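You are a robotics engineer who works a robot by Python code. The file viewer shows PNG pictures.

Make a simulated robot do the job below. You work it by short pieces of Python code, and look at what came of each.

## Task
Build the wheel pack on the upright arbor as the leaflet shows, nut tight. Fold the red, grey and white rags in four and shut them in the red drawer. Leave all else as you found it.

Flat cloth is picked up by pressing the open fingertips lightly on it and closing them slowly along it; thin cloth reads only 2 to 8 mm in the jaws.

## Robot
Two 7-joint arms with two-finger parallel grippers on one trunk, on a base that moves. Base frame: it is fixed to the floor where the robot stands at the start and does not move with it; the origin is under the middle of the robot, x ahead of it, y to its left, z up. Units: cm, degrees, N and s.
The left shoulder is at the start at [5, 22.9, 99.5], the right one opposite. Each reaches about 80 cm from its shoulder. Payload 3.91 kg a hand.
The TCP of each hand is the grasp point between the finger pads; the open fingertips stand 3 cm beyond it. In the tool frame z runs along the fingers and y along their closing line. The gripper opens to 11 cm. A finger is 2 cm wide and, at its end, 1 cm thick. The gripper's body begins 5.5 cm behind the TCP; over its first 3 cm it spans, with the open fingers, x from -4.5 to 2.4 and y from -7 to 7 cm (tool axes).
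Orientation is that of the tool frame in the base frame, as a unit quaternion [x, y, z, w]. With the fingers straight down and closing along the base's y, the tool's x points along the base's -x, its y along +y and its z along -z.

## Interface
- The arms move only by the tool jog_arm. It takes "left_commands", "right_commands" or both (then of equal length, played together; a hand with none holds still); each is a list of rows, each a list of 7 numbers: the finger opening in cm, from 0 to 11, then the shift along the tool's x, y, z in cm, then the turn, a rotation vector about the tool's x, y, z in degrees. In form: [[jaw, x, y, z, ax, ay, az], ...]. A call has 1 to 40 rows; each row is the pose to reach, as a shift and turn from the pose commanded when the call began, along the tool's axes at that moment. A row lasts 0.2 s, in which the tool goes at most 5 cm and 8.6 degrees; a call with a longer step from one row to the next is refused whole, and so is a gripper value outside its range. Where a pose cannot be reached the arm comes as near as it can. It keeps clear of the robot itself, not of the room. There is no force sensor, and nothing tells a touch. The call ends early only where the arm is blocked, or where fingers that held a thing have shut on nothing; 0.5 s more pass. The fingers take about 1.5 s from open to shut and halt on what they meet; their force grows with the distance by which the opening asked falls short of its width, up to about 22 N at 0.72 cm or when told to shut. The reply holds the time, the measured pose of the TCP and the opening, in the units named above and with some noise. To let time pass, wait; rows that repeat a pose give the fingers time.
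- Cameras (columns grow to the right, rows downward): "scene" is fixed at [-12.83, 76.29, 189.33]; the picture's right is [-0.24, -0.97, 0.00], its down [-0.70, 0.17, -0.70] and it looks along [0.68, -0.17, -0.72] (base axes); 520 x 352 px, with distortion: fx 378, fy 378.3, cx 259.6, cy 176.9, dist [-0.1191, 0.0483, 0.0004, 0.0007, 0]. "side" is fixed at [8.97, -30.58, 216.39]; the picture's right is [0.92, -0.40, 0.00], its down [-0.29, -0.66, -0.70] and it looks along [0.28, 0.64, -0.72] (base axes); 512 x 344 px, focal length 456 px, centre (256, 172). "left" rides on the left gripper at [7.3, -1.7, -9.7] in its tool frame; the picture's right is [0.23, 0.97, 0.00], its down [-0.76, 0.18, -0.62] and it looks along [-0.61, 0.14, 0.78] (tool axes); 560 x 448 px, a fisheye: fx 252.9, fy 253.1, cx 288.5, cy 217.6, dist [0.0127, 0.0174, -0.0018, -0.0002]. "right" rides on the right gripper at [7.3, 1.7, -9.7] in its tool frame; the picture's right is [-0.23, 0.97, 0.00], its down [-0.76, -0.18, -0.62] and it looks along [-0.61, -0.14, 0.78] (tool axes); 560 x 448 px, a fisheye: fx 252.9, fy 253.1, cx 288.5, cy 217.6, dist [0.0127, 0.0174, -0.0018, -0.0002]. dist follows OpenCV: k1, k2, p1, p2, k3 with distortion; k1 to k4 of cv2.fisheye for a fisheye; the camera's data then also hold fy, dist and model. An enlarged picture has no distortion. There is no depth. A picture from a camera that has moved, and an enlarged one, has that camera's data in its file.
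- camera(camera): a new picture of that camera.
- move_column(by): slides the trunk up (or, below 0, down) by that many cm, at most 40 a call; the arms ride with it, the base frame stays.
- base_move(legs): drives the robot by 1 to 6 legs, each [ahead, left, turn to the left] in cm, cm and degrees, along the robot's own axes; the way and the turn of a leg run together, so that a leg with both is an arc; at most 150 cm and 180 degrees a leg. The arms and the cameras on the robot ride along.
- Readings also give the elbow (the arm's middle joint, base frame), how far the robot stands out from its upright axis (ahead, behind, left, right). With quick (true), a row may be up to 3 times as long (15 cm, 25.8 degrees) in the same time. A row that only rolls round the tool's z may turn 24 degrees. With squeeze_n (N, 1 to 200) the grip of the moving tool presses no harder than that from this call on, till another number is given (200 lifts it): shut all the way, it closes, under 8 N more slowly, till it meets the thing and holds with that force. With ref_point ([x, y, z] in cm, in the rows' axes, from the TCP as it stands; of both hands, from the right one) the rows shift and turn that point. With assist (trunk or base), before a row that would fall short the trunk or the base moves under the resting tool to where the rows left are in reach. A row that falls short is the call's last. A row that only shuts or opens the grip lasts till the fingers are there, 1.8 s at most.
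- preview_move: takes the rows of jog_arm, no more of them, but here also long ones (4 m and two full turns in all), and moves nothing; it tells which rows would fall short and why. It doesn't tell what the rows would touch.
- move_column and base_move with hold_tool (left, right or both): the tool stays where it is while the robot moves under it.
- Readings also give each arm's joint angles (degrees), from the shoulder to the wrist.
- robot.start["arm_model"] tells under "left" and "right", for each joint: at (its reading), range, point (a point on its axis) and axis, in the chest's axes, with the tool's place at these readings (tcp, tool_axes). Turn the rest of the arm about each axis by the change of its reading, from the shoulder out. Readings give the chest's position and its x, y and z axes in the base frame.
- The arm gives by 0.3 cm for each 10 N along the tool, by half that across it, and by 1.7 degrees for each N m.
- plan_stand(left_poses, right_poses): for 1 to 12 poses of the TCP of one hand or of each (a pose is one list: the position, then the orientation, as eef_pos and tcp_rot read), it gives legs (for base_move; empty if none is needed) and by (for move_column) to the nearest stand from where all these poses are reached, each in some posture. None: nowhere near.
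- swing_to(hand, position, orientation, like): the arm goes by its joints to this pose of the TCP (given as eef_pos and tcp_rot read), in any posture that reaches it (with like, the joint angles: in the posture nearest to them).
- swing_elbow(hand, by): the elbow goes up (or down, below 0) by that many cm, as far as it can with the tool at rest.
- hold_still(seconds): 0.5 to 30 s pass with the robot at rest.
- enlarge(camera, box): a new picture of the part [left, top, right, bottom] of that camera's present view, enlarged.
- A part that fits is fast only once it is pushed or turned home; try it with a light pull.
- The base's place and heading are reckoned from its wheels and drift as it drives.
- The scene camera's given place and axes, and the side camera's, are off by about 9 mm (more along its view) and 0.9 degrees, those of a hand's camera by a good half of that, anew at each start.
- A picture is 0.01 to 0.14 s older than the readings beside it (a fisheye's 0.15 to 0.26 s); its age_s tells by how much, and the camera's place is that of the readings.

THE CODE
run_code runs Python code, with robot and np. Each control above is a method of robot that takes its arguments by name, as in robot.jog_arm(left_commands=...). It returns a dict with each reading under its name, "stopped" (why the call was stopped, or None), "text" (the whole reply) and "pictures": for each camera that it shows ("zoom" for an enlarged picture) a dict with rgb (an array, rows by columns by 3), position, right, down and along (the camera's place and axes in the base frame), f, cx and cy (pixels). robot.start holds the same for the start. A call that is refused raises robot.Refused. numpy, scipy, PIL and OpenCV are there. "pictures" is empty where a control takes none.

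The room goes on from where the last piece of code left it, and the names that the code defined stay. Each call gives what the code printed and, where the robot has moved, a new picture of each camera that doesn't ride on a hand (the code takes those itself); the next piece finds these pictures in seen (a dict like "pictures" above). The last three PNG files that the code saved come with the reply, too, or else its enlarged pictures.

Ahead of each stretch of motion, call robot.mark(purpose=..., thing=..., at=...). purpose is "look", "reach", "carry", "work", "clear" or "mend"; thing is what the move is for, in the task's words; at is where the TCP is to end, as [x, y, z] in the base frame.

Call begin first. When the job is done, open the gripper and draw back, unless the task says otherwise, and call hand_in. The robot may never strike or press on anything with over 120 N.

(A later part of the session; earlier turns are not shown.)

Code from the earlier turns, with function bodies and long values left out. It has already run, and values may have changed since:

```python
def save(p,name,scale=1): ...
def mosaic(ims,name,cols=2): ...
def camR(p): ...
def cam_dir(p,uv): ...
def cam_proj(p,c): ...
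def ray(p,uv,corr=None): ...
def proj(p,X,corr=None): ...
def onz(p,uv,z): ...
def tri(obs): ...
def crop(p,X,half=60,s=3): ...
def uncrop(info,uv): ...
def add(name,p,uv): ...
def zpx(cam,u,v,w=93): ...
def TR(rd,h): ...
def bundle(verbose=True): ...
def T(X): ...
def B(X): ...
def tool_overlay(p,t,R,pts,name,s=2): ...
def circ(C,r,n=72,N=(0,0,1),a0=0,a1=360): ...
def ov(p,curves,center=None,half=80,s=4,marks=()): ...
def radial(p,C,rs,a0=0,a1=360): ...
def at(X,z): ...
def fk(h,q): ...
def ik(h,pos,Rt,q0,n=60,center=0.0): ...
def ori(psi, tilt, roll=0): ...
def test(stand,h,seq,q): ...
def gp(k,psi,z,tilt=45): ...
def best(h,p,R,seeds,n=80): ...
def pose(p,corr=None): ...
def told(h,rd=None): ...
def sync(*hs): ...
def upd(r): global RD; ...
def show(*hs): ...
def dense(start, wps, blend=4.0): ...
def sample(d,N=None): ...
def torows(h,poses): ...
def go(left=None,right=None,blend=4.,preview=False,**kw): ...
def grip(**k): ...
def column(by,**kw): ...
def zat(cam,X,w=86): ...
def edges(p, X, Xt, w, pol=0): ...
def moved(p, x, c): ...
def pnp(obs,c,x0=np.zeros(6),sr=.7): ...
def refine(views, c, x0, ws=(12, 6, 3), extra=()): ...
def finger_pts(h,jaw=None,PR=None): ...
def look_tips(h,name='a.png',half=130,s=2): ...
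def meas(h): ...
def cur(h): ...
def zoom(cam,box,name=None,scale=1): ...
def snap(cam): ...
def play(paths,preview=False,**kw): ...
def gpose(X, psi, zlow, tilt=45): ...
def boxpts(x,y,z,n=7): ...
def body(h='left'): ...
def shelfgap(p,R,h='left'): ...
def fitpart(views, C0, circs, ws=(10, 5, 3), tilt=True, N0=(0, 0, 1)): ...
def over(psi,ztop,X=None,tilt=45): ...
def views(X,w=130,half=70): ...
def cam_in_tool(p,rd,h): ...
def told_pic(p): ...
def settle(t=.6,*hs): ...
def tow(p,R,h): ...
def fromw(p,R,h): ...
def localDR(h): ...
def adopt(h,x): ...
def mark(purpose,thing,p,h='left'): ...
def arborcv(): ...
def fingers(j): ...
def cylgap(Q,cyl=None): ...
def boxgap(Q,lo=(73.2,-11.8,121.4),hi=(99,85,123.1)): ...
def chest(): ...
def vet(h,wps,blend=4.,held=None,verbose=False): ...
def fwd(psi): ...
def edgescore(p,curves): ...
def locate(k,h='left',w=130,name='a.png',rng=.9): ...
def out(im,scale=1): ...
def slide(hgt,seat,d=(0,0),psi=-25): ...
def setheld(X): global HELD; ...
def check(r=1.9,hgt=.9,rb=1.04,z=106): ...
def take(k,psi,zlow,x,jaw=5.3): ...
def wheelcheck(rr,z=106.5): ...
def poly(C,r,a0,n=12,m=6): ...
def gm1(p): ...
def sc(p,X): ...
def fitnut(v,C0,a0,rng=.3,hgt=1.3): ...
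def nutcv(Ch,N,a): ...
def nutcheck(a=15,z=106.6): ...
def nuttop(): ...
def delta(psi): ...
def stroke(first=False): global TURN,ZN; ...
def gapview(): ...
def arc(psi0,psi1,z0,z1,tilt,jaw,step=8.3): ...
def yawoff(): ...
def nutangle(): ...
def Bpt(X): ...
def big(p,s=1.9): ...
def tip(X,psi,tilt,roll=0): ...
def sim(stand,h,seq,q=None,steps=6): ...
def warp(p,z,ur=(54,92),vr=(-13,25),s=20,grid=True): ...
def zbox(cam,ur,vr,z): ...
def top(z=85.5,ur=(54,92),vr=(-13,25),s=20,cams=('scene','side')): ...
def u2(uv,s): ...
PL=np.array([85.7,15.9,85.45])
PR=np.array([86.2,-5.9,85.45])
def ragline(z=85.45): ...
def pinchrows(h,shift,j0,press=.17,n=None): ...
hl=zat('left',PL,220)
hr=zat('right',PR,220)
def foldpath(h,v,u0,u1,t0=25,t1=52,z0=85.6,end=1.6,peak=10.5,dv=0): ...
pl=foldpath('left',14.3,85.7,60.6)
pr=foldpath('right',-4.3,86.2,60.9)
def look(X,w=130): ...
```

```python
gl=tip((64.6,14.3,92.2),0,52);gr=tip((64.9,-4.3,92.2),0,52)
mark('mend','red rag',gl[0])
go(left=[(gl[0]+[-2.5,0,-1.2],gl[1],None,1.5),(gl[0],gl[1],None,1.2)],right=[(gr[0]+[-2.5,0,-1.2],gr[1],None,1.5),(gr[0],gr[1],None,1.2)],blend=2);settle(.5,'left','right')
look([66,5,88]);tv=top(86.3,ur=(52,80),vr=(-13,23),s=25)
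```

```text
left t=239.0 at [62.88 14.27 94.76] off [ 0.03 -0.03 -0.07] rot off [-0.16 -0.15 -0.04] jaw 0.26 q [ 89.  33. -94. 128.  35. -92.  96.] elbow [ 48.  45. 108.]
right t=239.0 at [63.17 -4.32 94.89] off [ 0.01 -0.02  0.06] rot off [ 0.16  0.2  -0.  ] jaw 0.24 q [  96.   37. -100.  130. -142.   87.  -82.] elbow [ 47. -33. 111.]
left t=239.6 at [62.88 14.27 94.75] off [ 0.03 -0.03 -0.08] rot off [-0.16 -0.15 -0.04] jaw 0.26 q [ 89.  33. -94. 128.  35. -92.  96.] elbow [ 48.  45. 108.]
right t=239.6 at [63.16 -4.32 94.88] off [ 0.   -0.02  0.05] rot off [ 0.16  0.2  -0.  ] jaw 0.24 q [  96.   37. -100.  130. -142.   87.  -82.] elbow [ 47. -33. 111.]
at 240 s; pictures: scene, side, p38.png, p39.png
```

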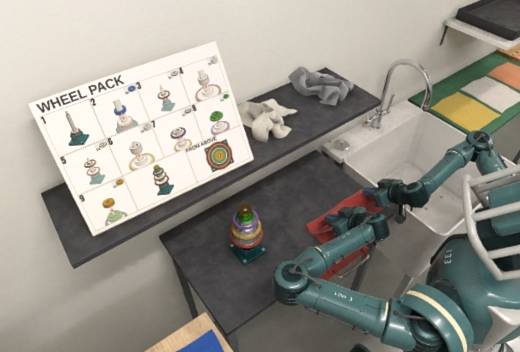

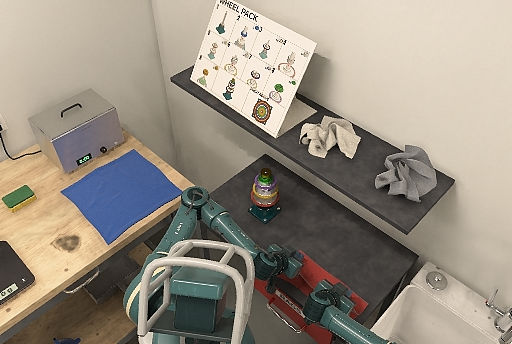

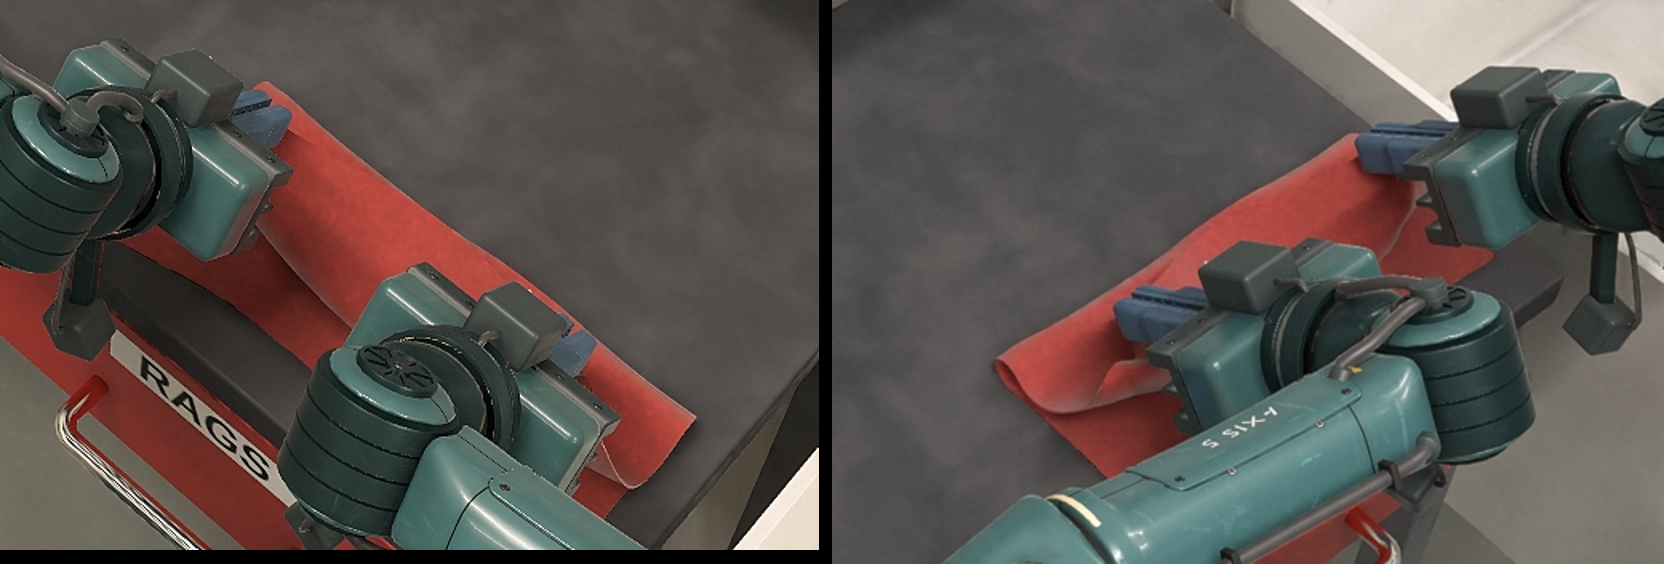

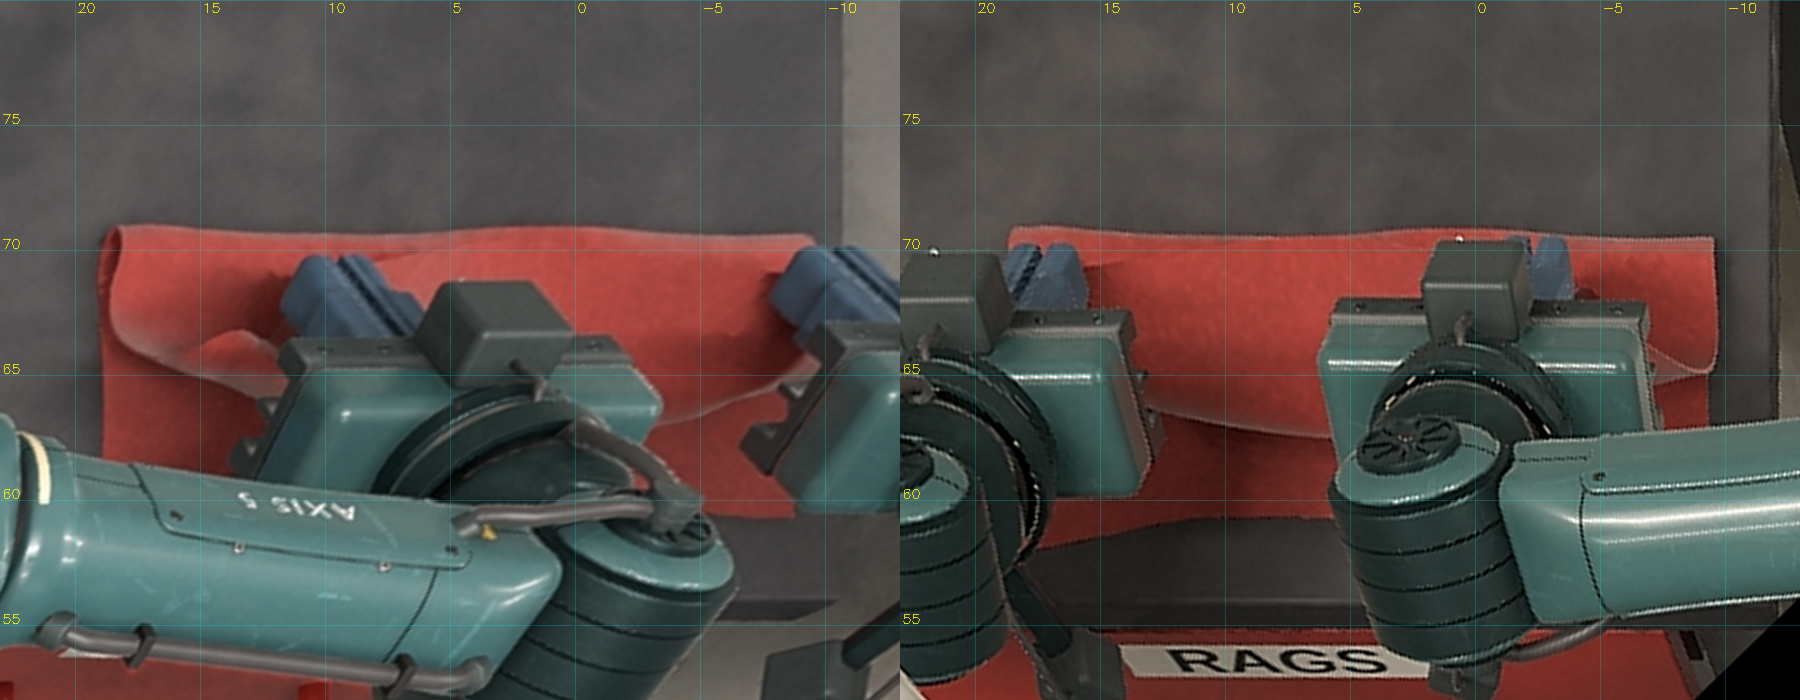

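```python
def two(wp,vl=14.3,vr=-4.3,du=.3,j=None):
    L=[];Rr=[]
    for u,z,t,sp in wp:
        g=tip((u,vl,z),0,t);L.append((g[0],g[1],j,sp));g=tip((u+du,vr,z),0,t);Rr.append((g[0],g[1],j,sp))
    return L,Rr
pl,pr=two([(68.5,97,52,2),(73.2,99.0,52,1.5)])
vet('left',pl,2);vet('right',pr,2)
go(left=pl,right=pr,blend=2)
look([68,5,90]);tv=top(85.8,ur=(52,80),vr=(-13,23),s=25)
```

```text
8 rows; least gaps: hand-shelf, hand-arbor, fingers-arbor, part-arbor, arm-shelf, arm-arbor, hand-table, ik [12.18 17.21 19.32 99.   14.07 18.79  8.   -0.01] end q [ 96.  31. -88. 110.  45. -83.  81.]
8 rows; least gaps: hand-shelf, hand-arbor, fingers-arbor, part-arbor, arm-shelf, arm-arbor, hand-table, ik [12.01 34.79 37.57 99.   13.8  40.69  8.   -0.02] end q [ 102.   35.  -95.  111. -131.   79.  -97.]
left t=241.6 at [ 71.49  14.28 101.56] off [ 0.04 -0.02 -0.07] rot off [ 0.01 -0.35  0.07] jaw 0.26 q [ 95.  31. -88. 110.  44. -84.  81.] elbow [ 48.  44. 111.]
right t=241.6 at [ 71.8   -4.34 101.67] off [ 0.05 -0.04  0.04] rot off [0.11 0.21 0.1 ] jaw 0.24 q [ 102.   35.  -94.  111. -132.   78.  -97.] elbow [ 48. -32. 114.]
at 242 s; pictures: scene, side, p40.png, p41.png
```

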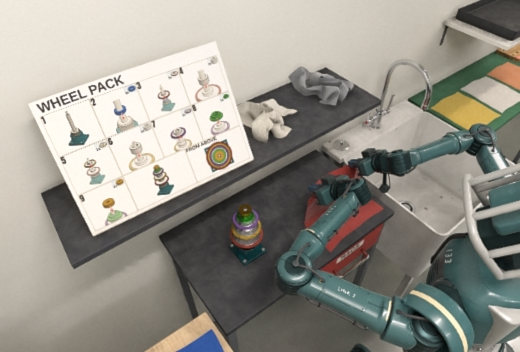

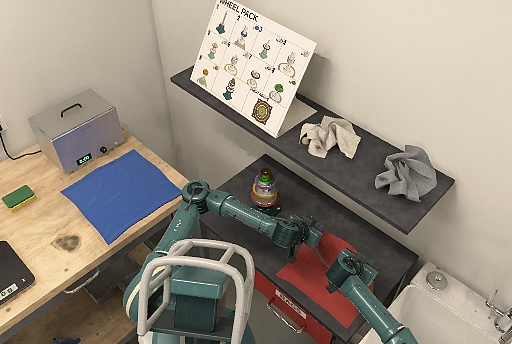

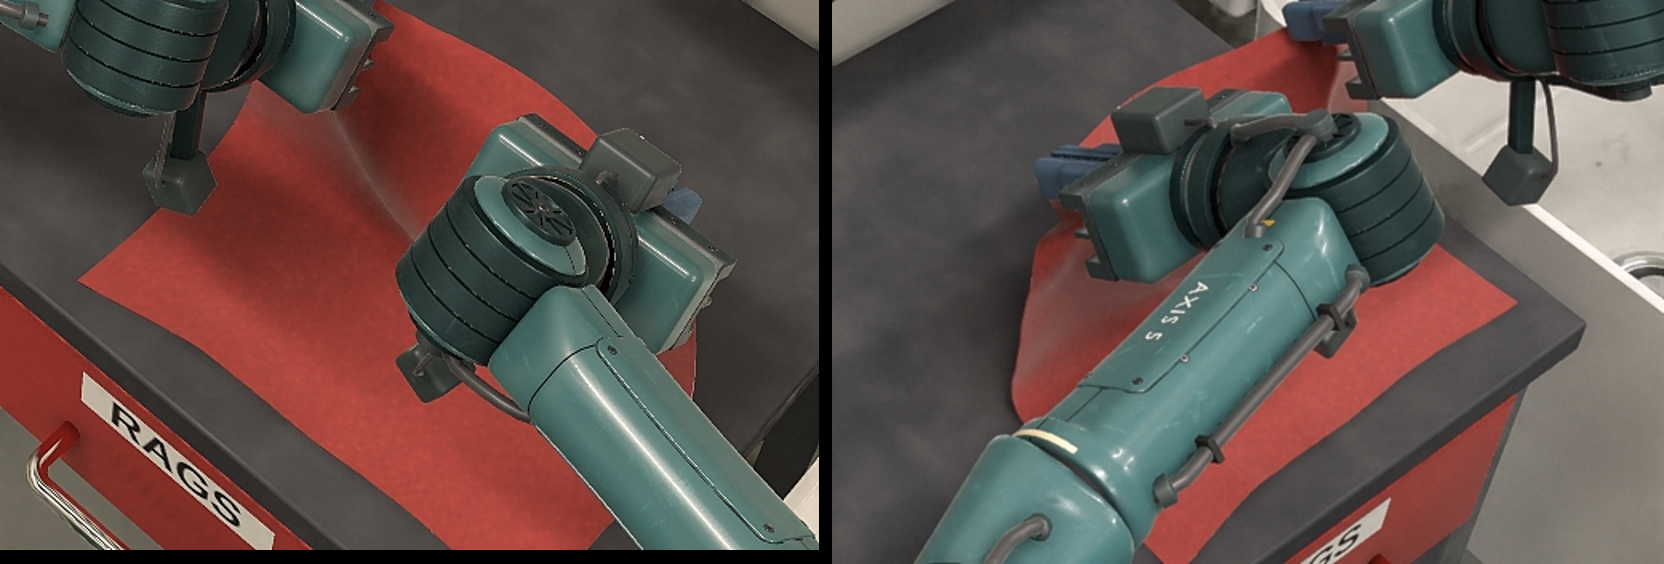

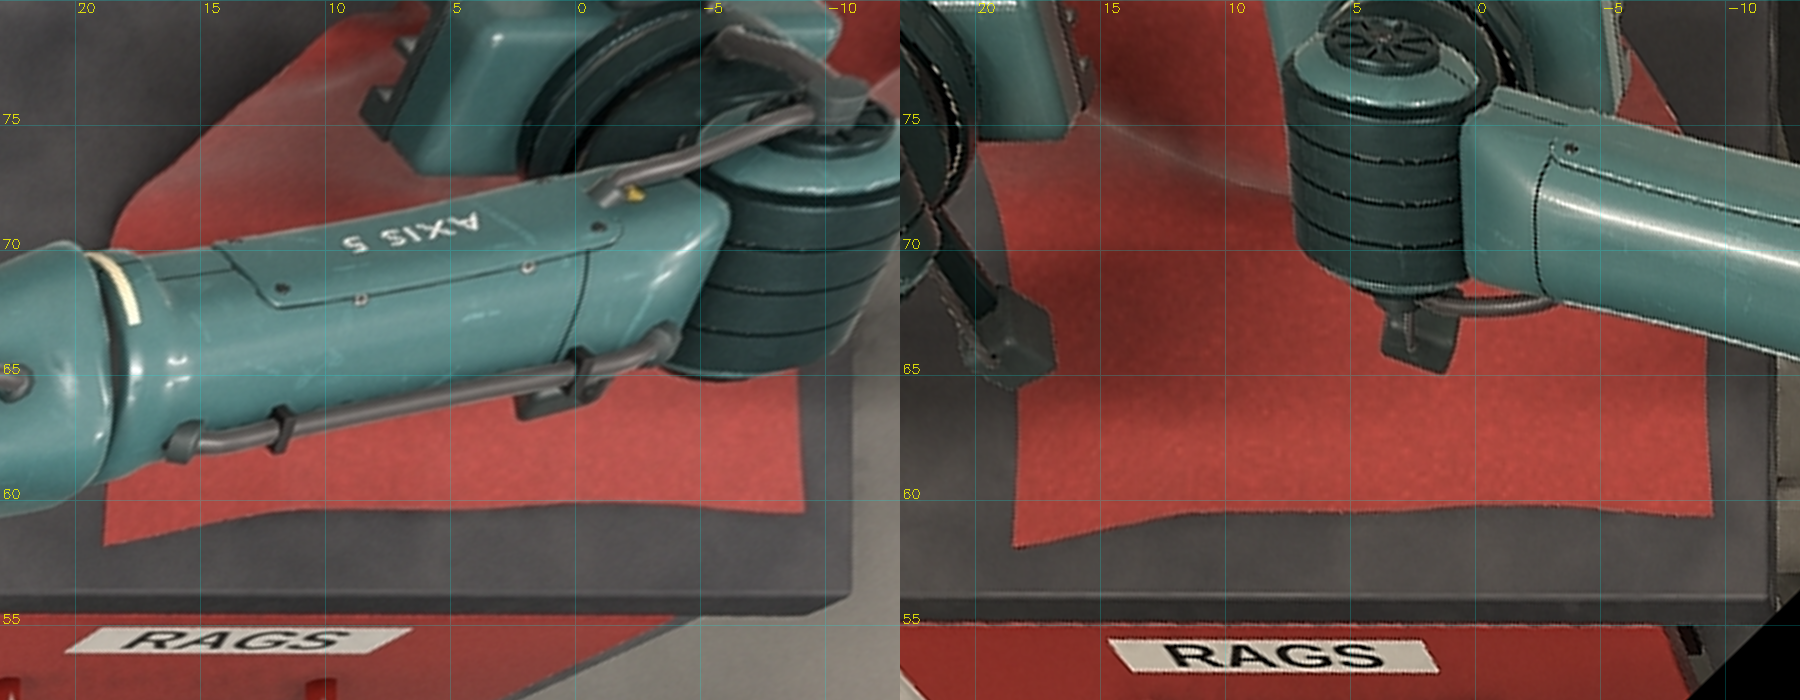

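```python
pl,pr=two([(69,96,57,1.6),(65.6,90.8,62,1.4)])
vet('right',pr,2);mark('work','red rag',pl[-1][0])
go(left=pl,right=pr,blend=3)
look([66,5,88]);tv=top(86.3,ur=(52,80),vr=(-13,23),s=25);out([big(snap('left'),1.4),big(snap('right'),1.4)])
```

```text
9 rows; least gaps: hand-shelf, hand-arbor, fingers-arbor, part-arbor, arm-shelf, arm-arbor, hand-table, ik [13.17 34.87 37.54 99.   15.14 40.89  3.27 -0.  ] end q [  91.   36. -106.  131. -161.   90.  -76.]
left t=244.0 at [63.44 14.22 93.05] off [ 0.02 -0.08 -0.04] rot off [ 0.1  -0.13 -0.05] jaw 0.26 q [  85.   32. -101.  128.   17.  -93.  101.] elbow [ 48.  45. 106.]
right t=244.0 at [63.69 -4.29 93.17] off [-0.03  0.01  0.08] rot off [ 0.23 -0.07 -0.01] jaw 0.24 q [  91.   36. -106.  131. -161.   90.  -76.] elbow [ 48. -33. 109.]
at 244 s; pictures: scene, side, p42.png, p43.png, p44.png
```

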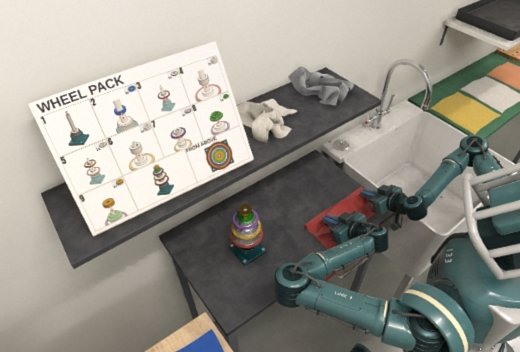

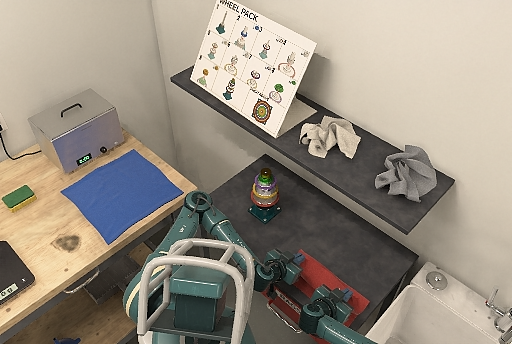

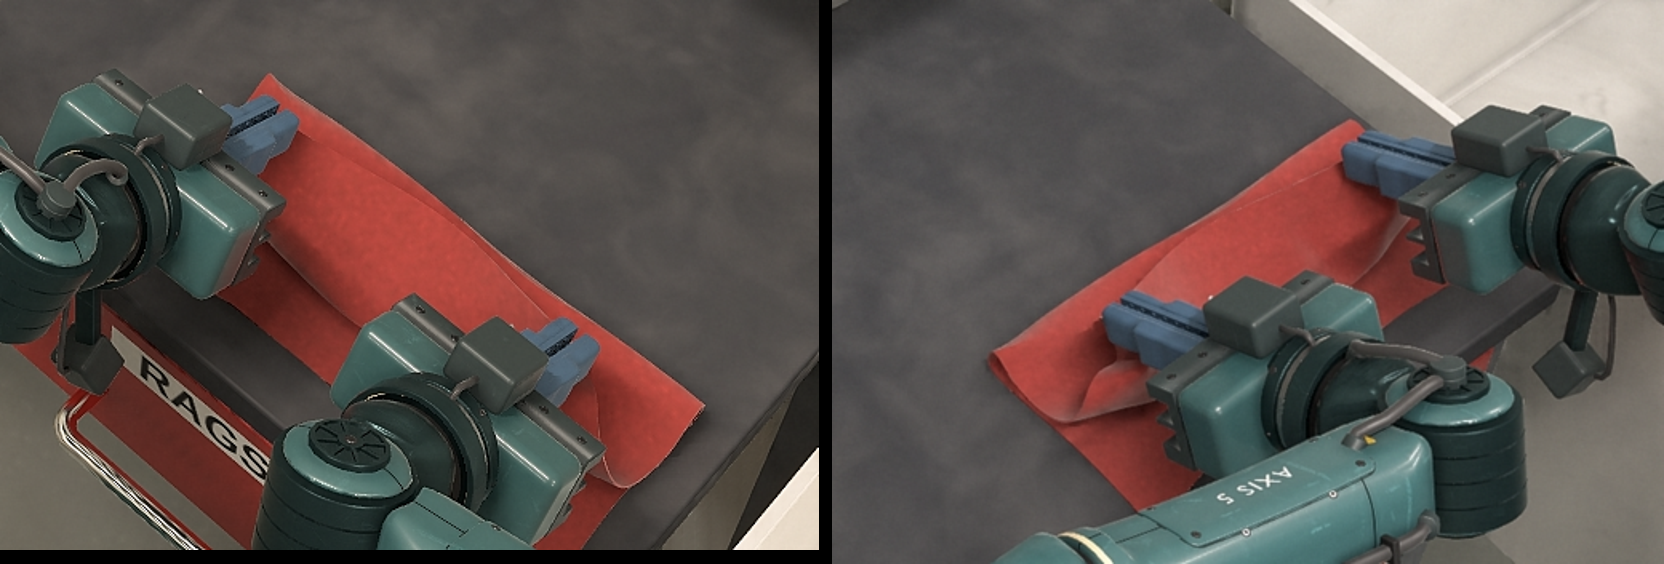

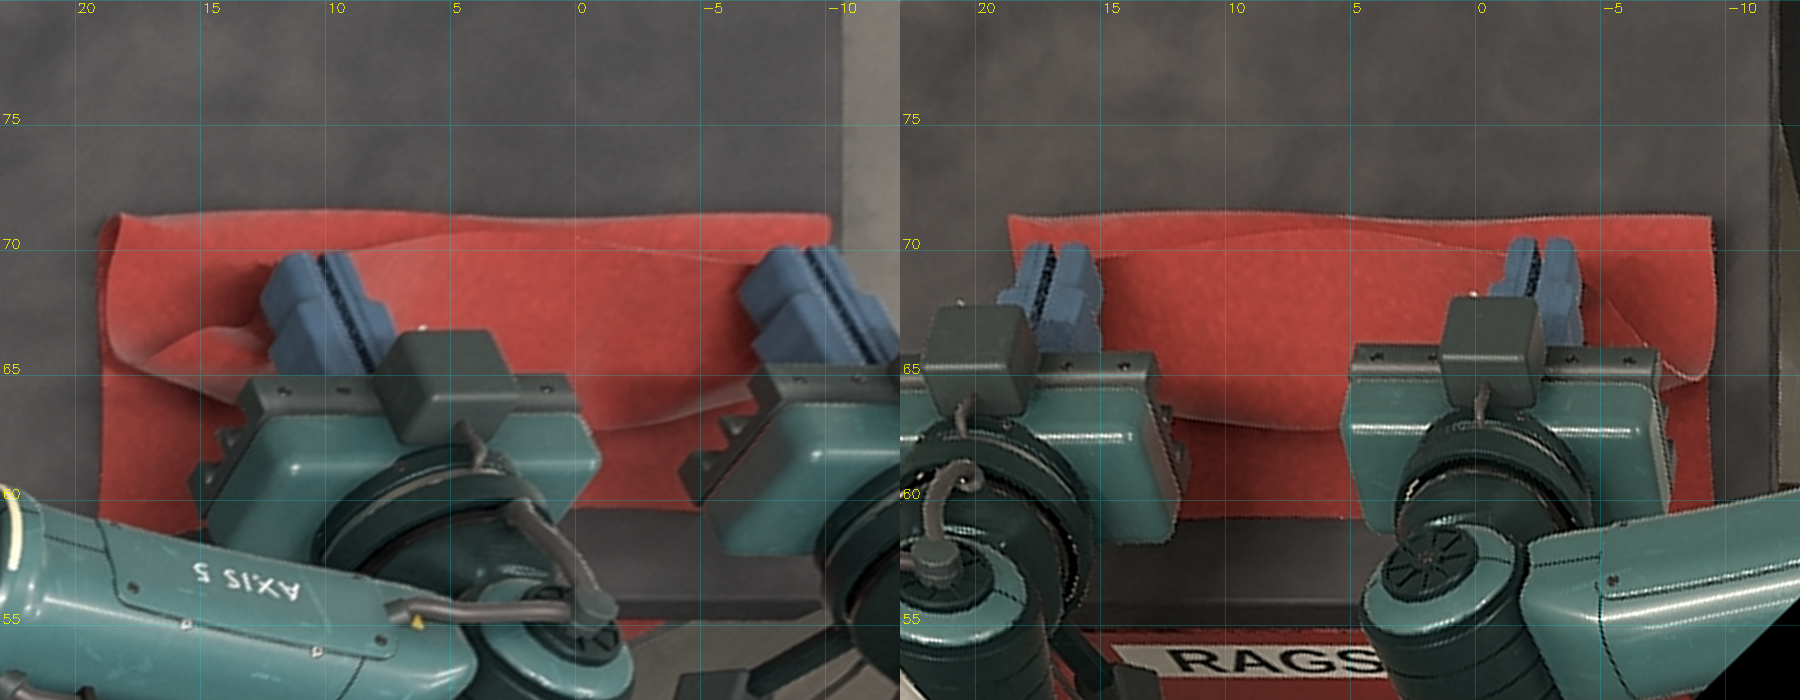

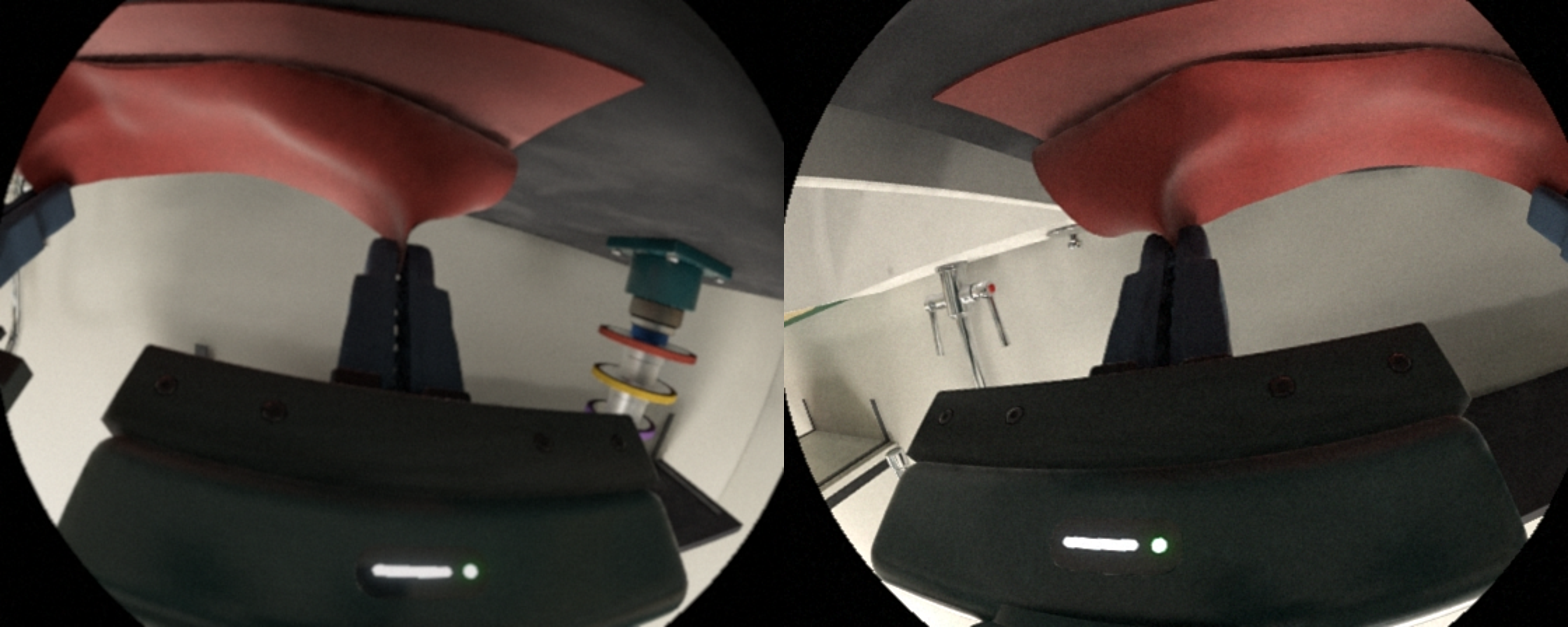

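```python
mark('mend','red rag',tip((64,14.8,86.8),0,60)[0])
pl,pr=two([(71,96.5,60,2),(77.2,96.6,58,1.6)],14.8,-4.8)
vet('left',pl,2);go(left=pl,right=pr,blend=3)
pl,pr=two([(74,97.6,58,1.6),(68,94.6,60,1.6),(64.6,89.5,60,1.4),(63.8,87.0,58,1.0)],14.8,-4.8)
vet('right',pr,2);go(left=pl,right=pr,blend=3)
look([66,5,88]);tv=top(86.3,ur=(52,80),vr=(-13,23),s=25);out([big(snap('left'),1.4),big(snap('right'),1.4)])
```

```text
9 rows; least gaps: hand-shelf, hand-arbor, fingers-arbor, part-arbor, arm-shelf, arm-arbor, hand-table, ik [13.87 15.25 18.27 99.   14.23 16.82  4.12 -0.02] end q [ 92.  31. -93. 105.  34. -76.  84.]
left t=246.4 at [75.2  14.77 99.01] off [ 0.01 -0.03 -0.03] rot off [-0.15 -0.39  0.13] jaw 0.26 q [ 93.  31. -93. 105.  34. -76.  84.] elbow [ 48.  44. 110.]
right t=246.4 at [75.47 -4.8  99.09] off [-0.02  0.    0.05] rot off [ 0.26 -0.05 -0.06] jaw 0.24 q [  99.   34.  -99.  107. -143.   72.  -94.] elbow [ 48. -32. 112.]
14 rows; least gaps: hand-shelf, hand-arbor, fingers-arbor, part-arbor, arm-shelf, arm-arbor, hand-table, ik [13.8  34.28 37.82 99.   14.61 39.76  0.49 -0.02] end q [  89.   36. -109.  132. -161.   89.  -74.]
left t=249.9 at [61.82 14.74 89.32] off [ 0.04 -0.06 -0.12] rot off [ 0.11 -0.45 -0.11] jaw 0.26 q [  82.   33. -103.  129.   16.  -93.  102.] elbow [ 48.  45. 104.]
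right t=249.9 at [62.05 -4.75 89.43] off [-0.04  0.05 -0.01] rot off [-0.06 -0.09  0.02] jaw 0.24 q [  88.   36. -108.  132. -161.   90.  -75.] elbow [ 48. -33. 107.]
at 250 s; pictures: scene, side, p45.png, p46.png, p47.png
```

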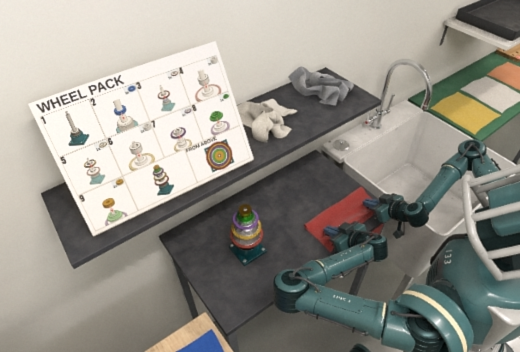

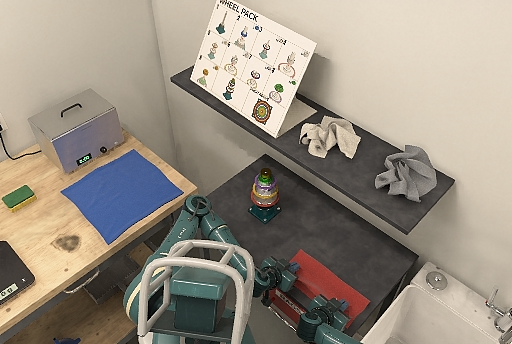

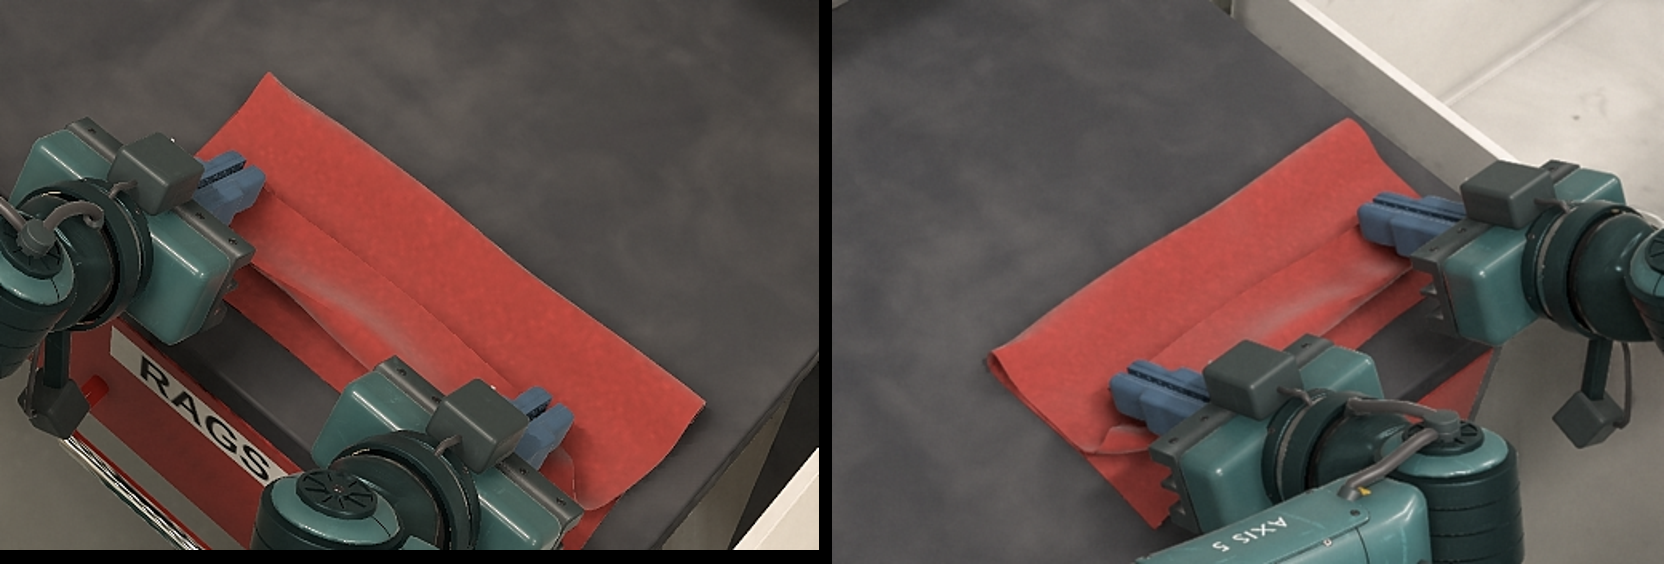

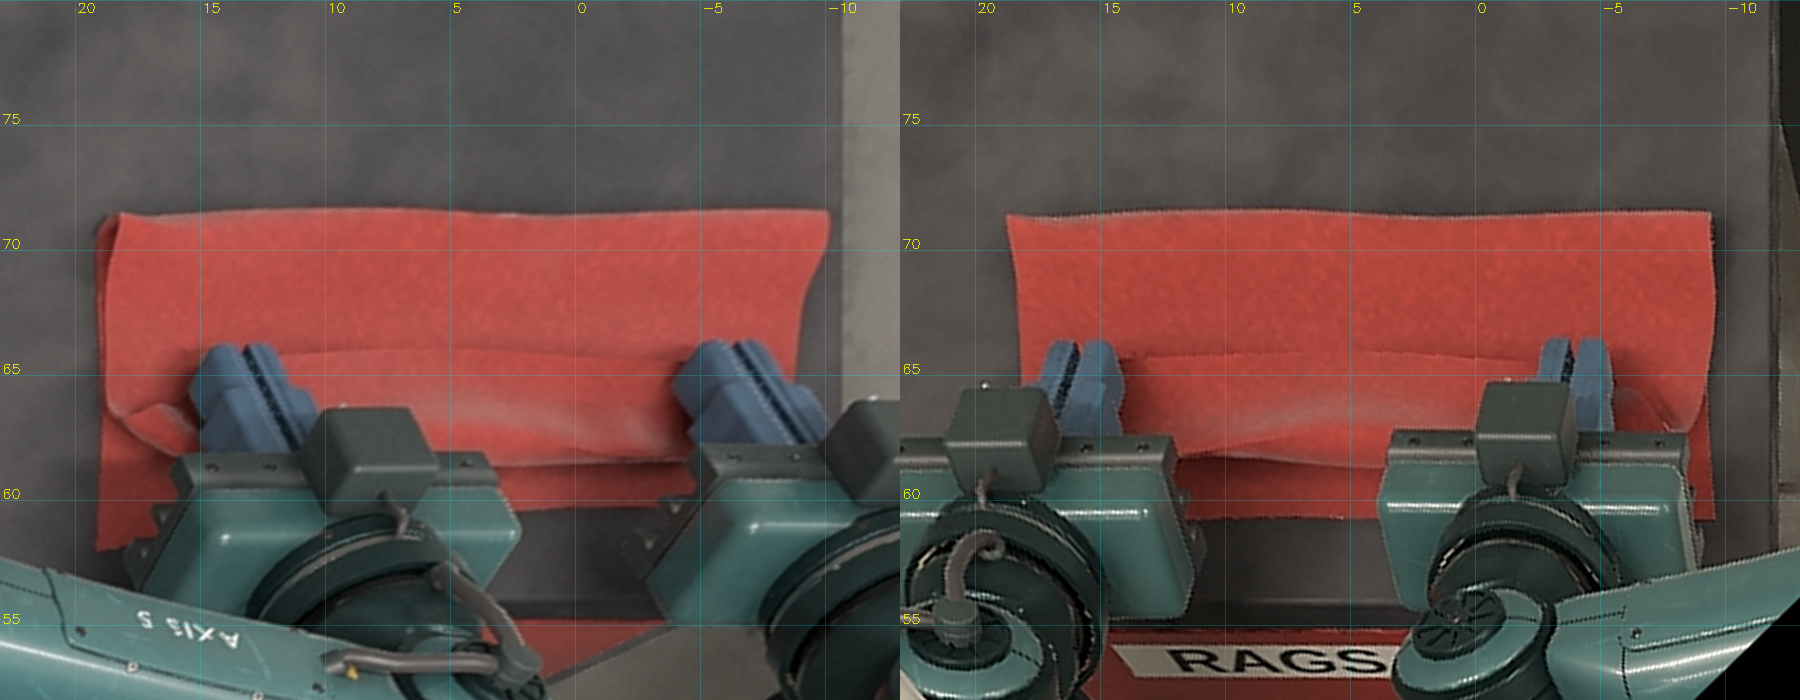

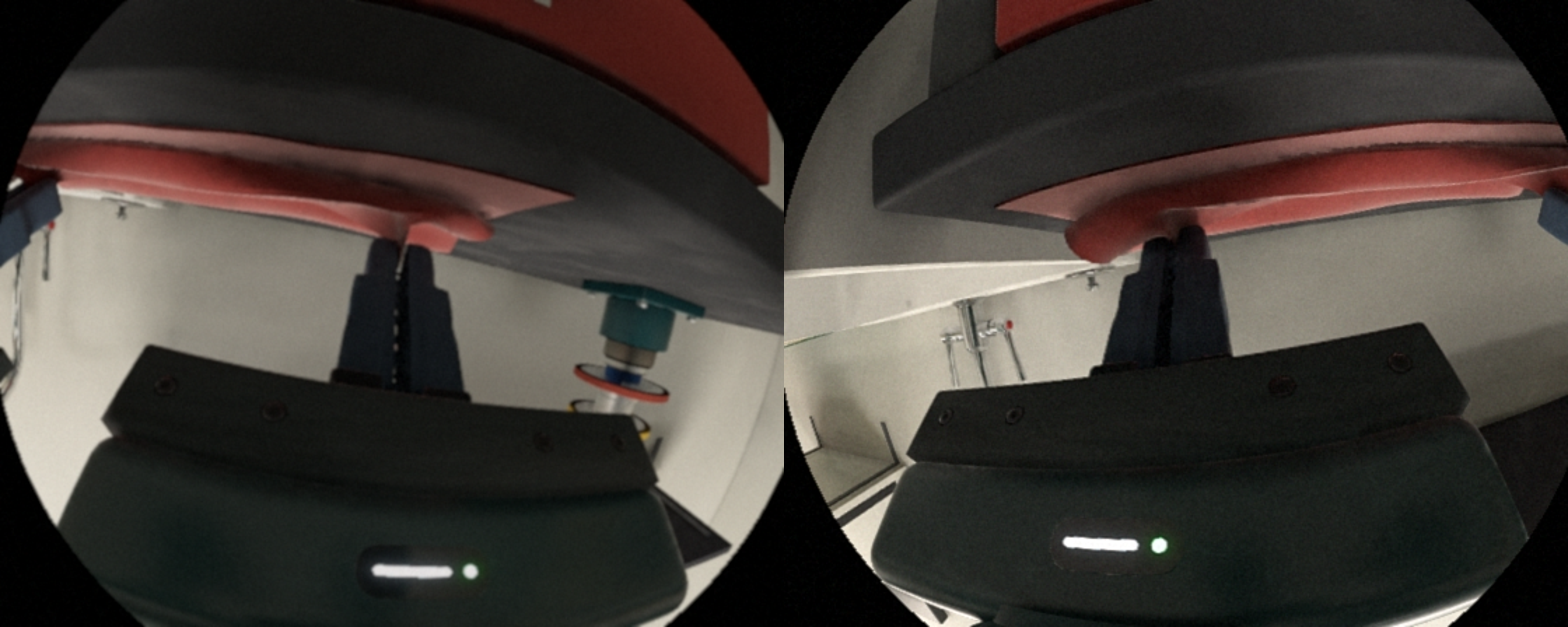

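```python
pl,pr=two([(71,94,58,2.2),(78,94,50,2.2),(82.5,90.8,42,1.6)],14.8,-4.8)
vet('left',pl,3);go(left=pl,right=pr,blend=3)
pl,pr=two([(78,94.2,50,1.8),(73,95.6,56,1.8),(67.5,91.5,60,1.5),(65.2,87.0,58,1.0)],14.8,-4.8)
go(left=pl,right=pr,blend=3)
tv=top(86.3,ur=(52,80),vr=(-13,23),s=25)
```

```text
13 rows; least gaps: hand-shelf, hand-arbor, fingers-arbor, part-arbor, arm-shelf, arm-arbor, hand-table, ik [ 9.44 13.65 18.14 99.    9.86 12.98  1.24 -0.  ] end q [ 90.  23. -92.  80.  53. -68.  66.]
left t=253.0 at [81.18 14.78 93.62] off [-0.05 -0.02 -0.08] rot off [ 0.03 -0.37  0.02] jaw 0.26 q [ 90.  23. -92.  80.  52. -68.  67.] elbow [ 50.  40. 108.]
right t=253.0 at [81.59 -4.77 93.74] off [0.06 0.03 0.04] rot off [ 0.18  0.14 -0.12] jaw 0.24 q [  95.   25.  -99.   82. -123.   64. -112.] elbow [ 50. -28. 111.]
left t=256.9 at [63.23 14.82 89.33] off [ 0.05  0.02 -0.11] rot off [-0.    0.26 -0.12] jaw 0.26 q [  83.   33. -103.  127.   18.  -90.  102.] elbow [ 48.  45. 105.]
right t=256.9 at [63.46 -4.8  89.45] off [-0.02 -0.    0.01] rot off [ 0.02  0.06 -0.09] jaw 0.24 q [  89.   36. -108.  129. -160.   87.  -75.] elbow [ 48. -33. 107.]
at 257 s; pictures: scene, side, p48.png
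```

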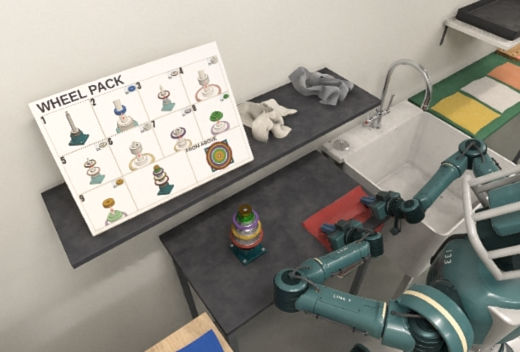

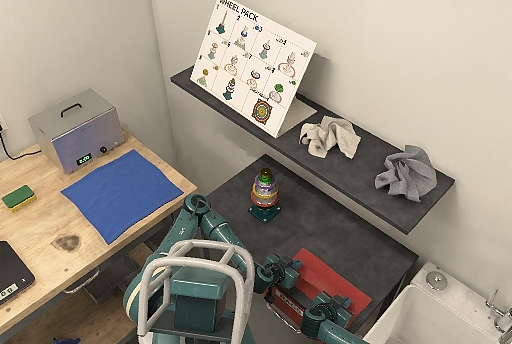

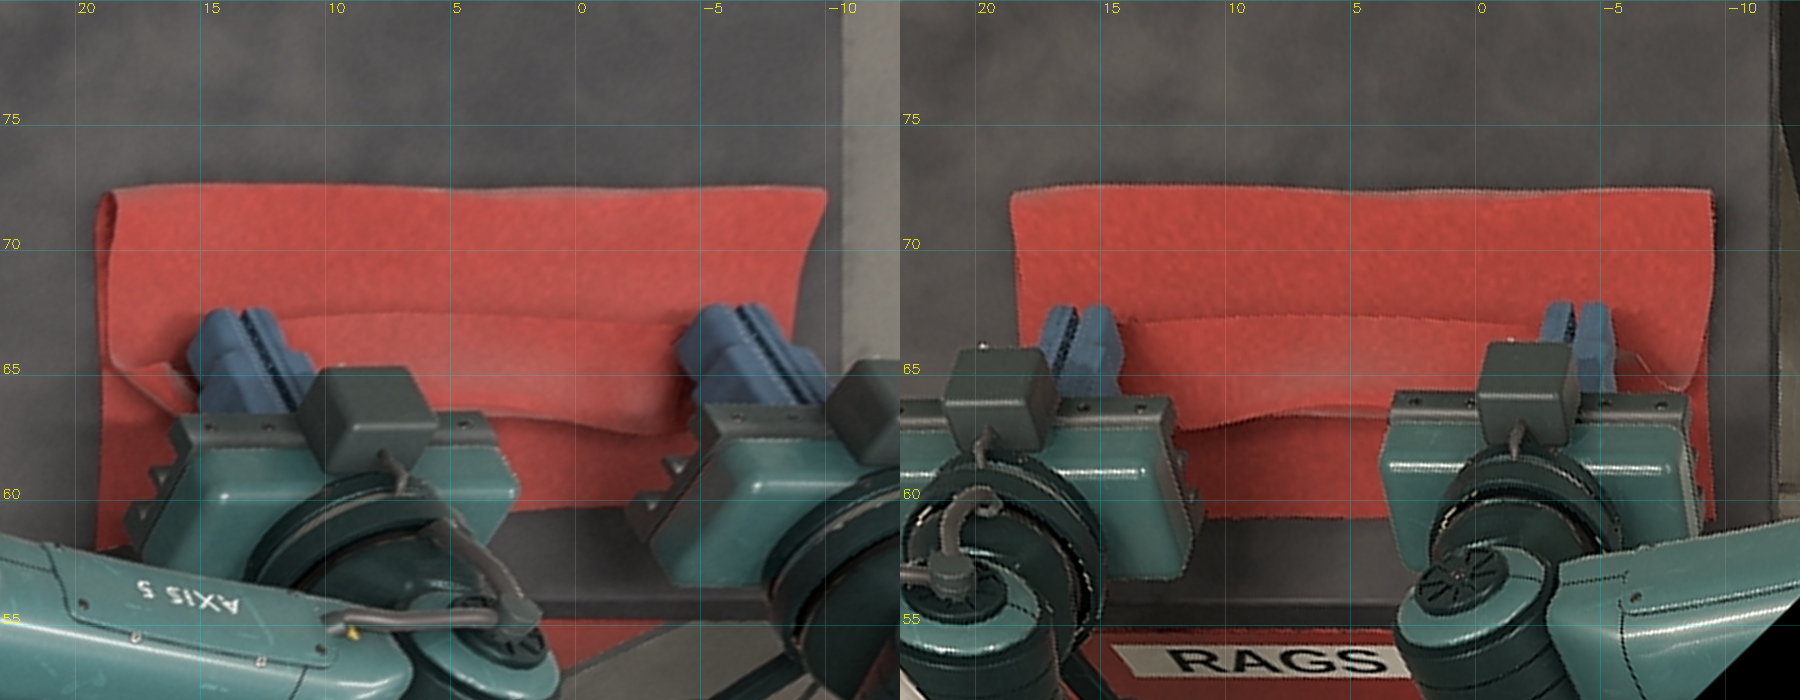

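```python
pl,pr=two([(64.2,88.6,58,1.0)],14.8,-4.8)
mark('clear','red rag',tip((58,17,95),0,50)[0])
go(left=pl,right=pr)
L,Rr=two([(63.6,89.2,58,1.0)],15.3,-5.3,j=3.0);L2_,R2_=two([(59.5,95,50,2.5)],16.5,-6.5,j=4.0)
play({'left':[(*cur('left'),1.5),(*L[0][:2],3.0)]+sample(dense((*L[0][:2],3.0),L2_)),'right':[(*cur('right'),1.5),(*Rr[0][:2],3.0)]+sample(dense((*Rr[0][:2],3.0),R2_),len(sample(dense((*L[0][:2],3.0),L2_))))})
settle(.6,'left','right')
look([66,5,87]);tv=top(86.0,ur=(52,80),vr=(-13,23),s=25);out([big(snap('left'),1.4),big(snap('right'),1.4)])
```

```text
left t=258.0 at [62.21 14.75 91.01] off [ 0.02 -0.05 -0.03] rot off [-0.17  0.19 -0.09] jaw 0.26 q [  84.   34. -102.  129.   20.  -92.  102.] elbow [ 48.  45. 106.]
right t=258.0 at [62.5  -4.82 91.11] off [ 0.01 -0.02  0.07] rot off [ 0.02  0.06 -0.09] jaw 0.24 q [  91.   37. -107.  132. -158.   89.  -76.] elbow [ 48. -33. 108.]
left t=260.8 at [57.82 16.49 97.6 ] off [-0.03 -0.01 -0.09] rot off [-0.08 -0.34 -0.19] jaw 3.94 q [ 93.  38. -90. 139.  43. -99.  98.] elbow [ 47.  47. 110.]
right t=260.8 at [58.12 -6.52 97.67] off [-0.02 -0.02 -0.02] rot off [ 0.28 -0.2   0.17] jaw 3.91 q [ 100.   42.  -96.  141. -134.   93.  -81.] elbow [ 46. -36. 112.]
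at 261 s; pictures: scene, side, p49.png, p50.png, p51.png
```

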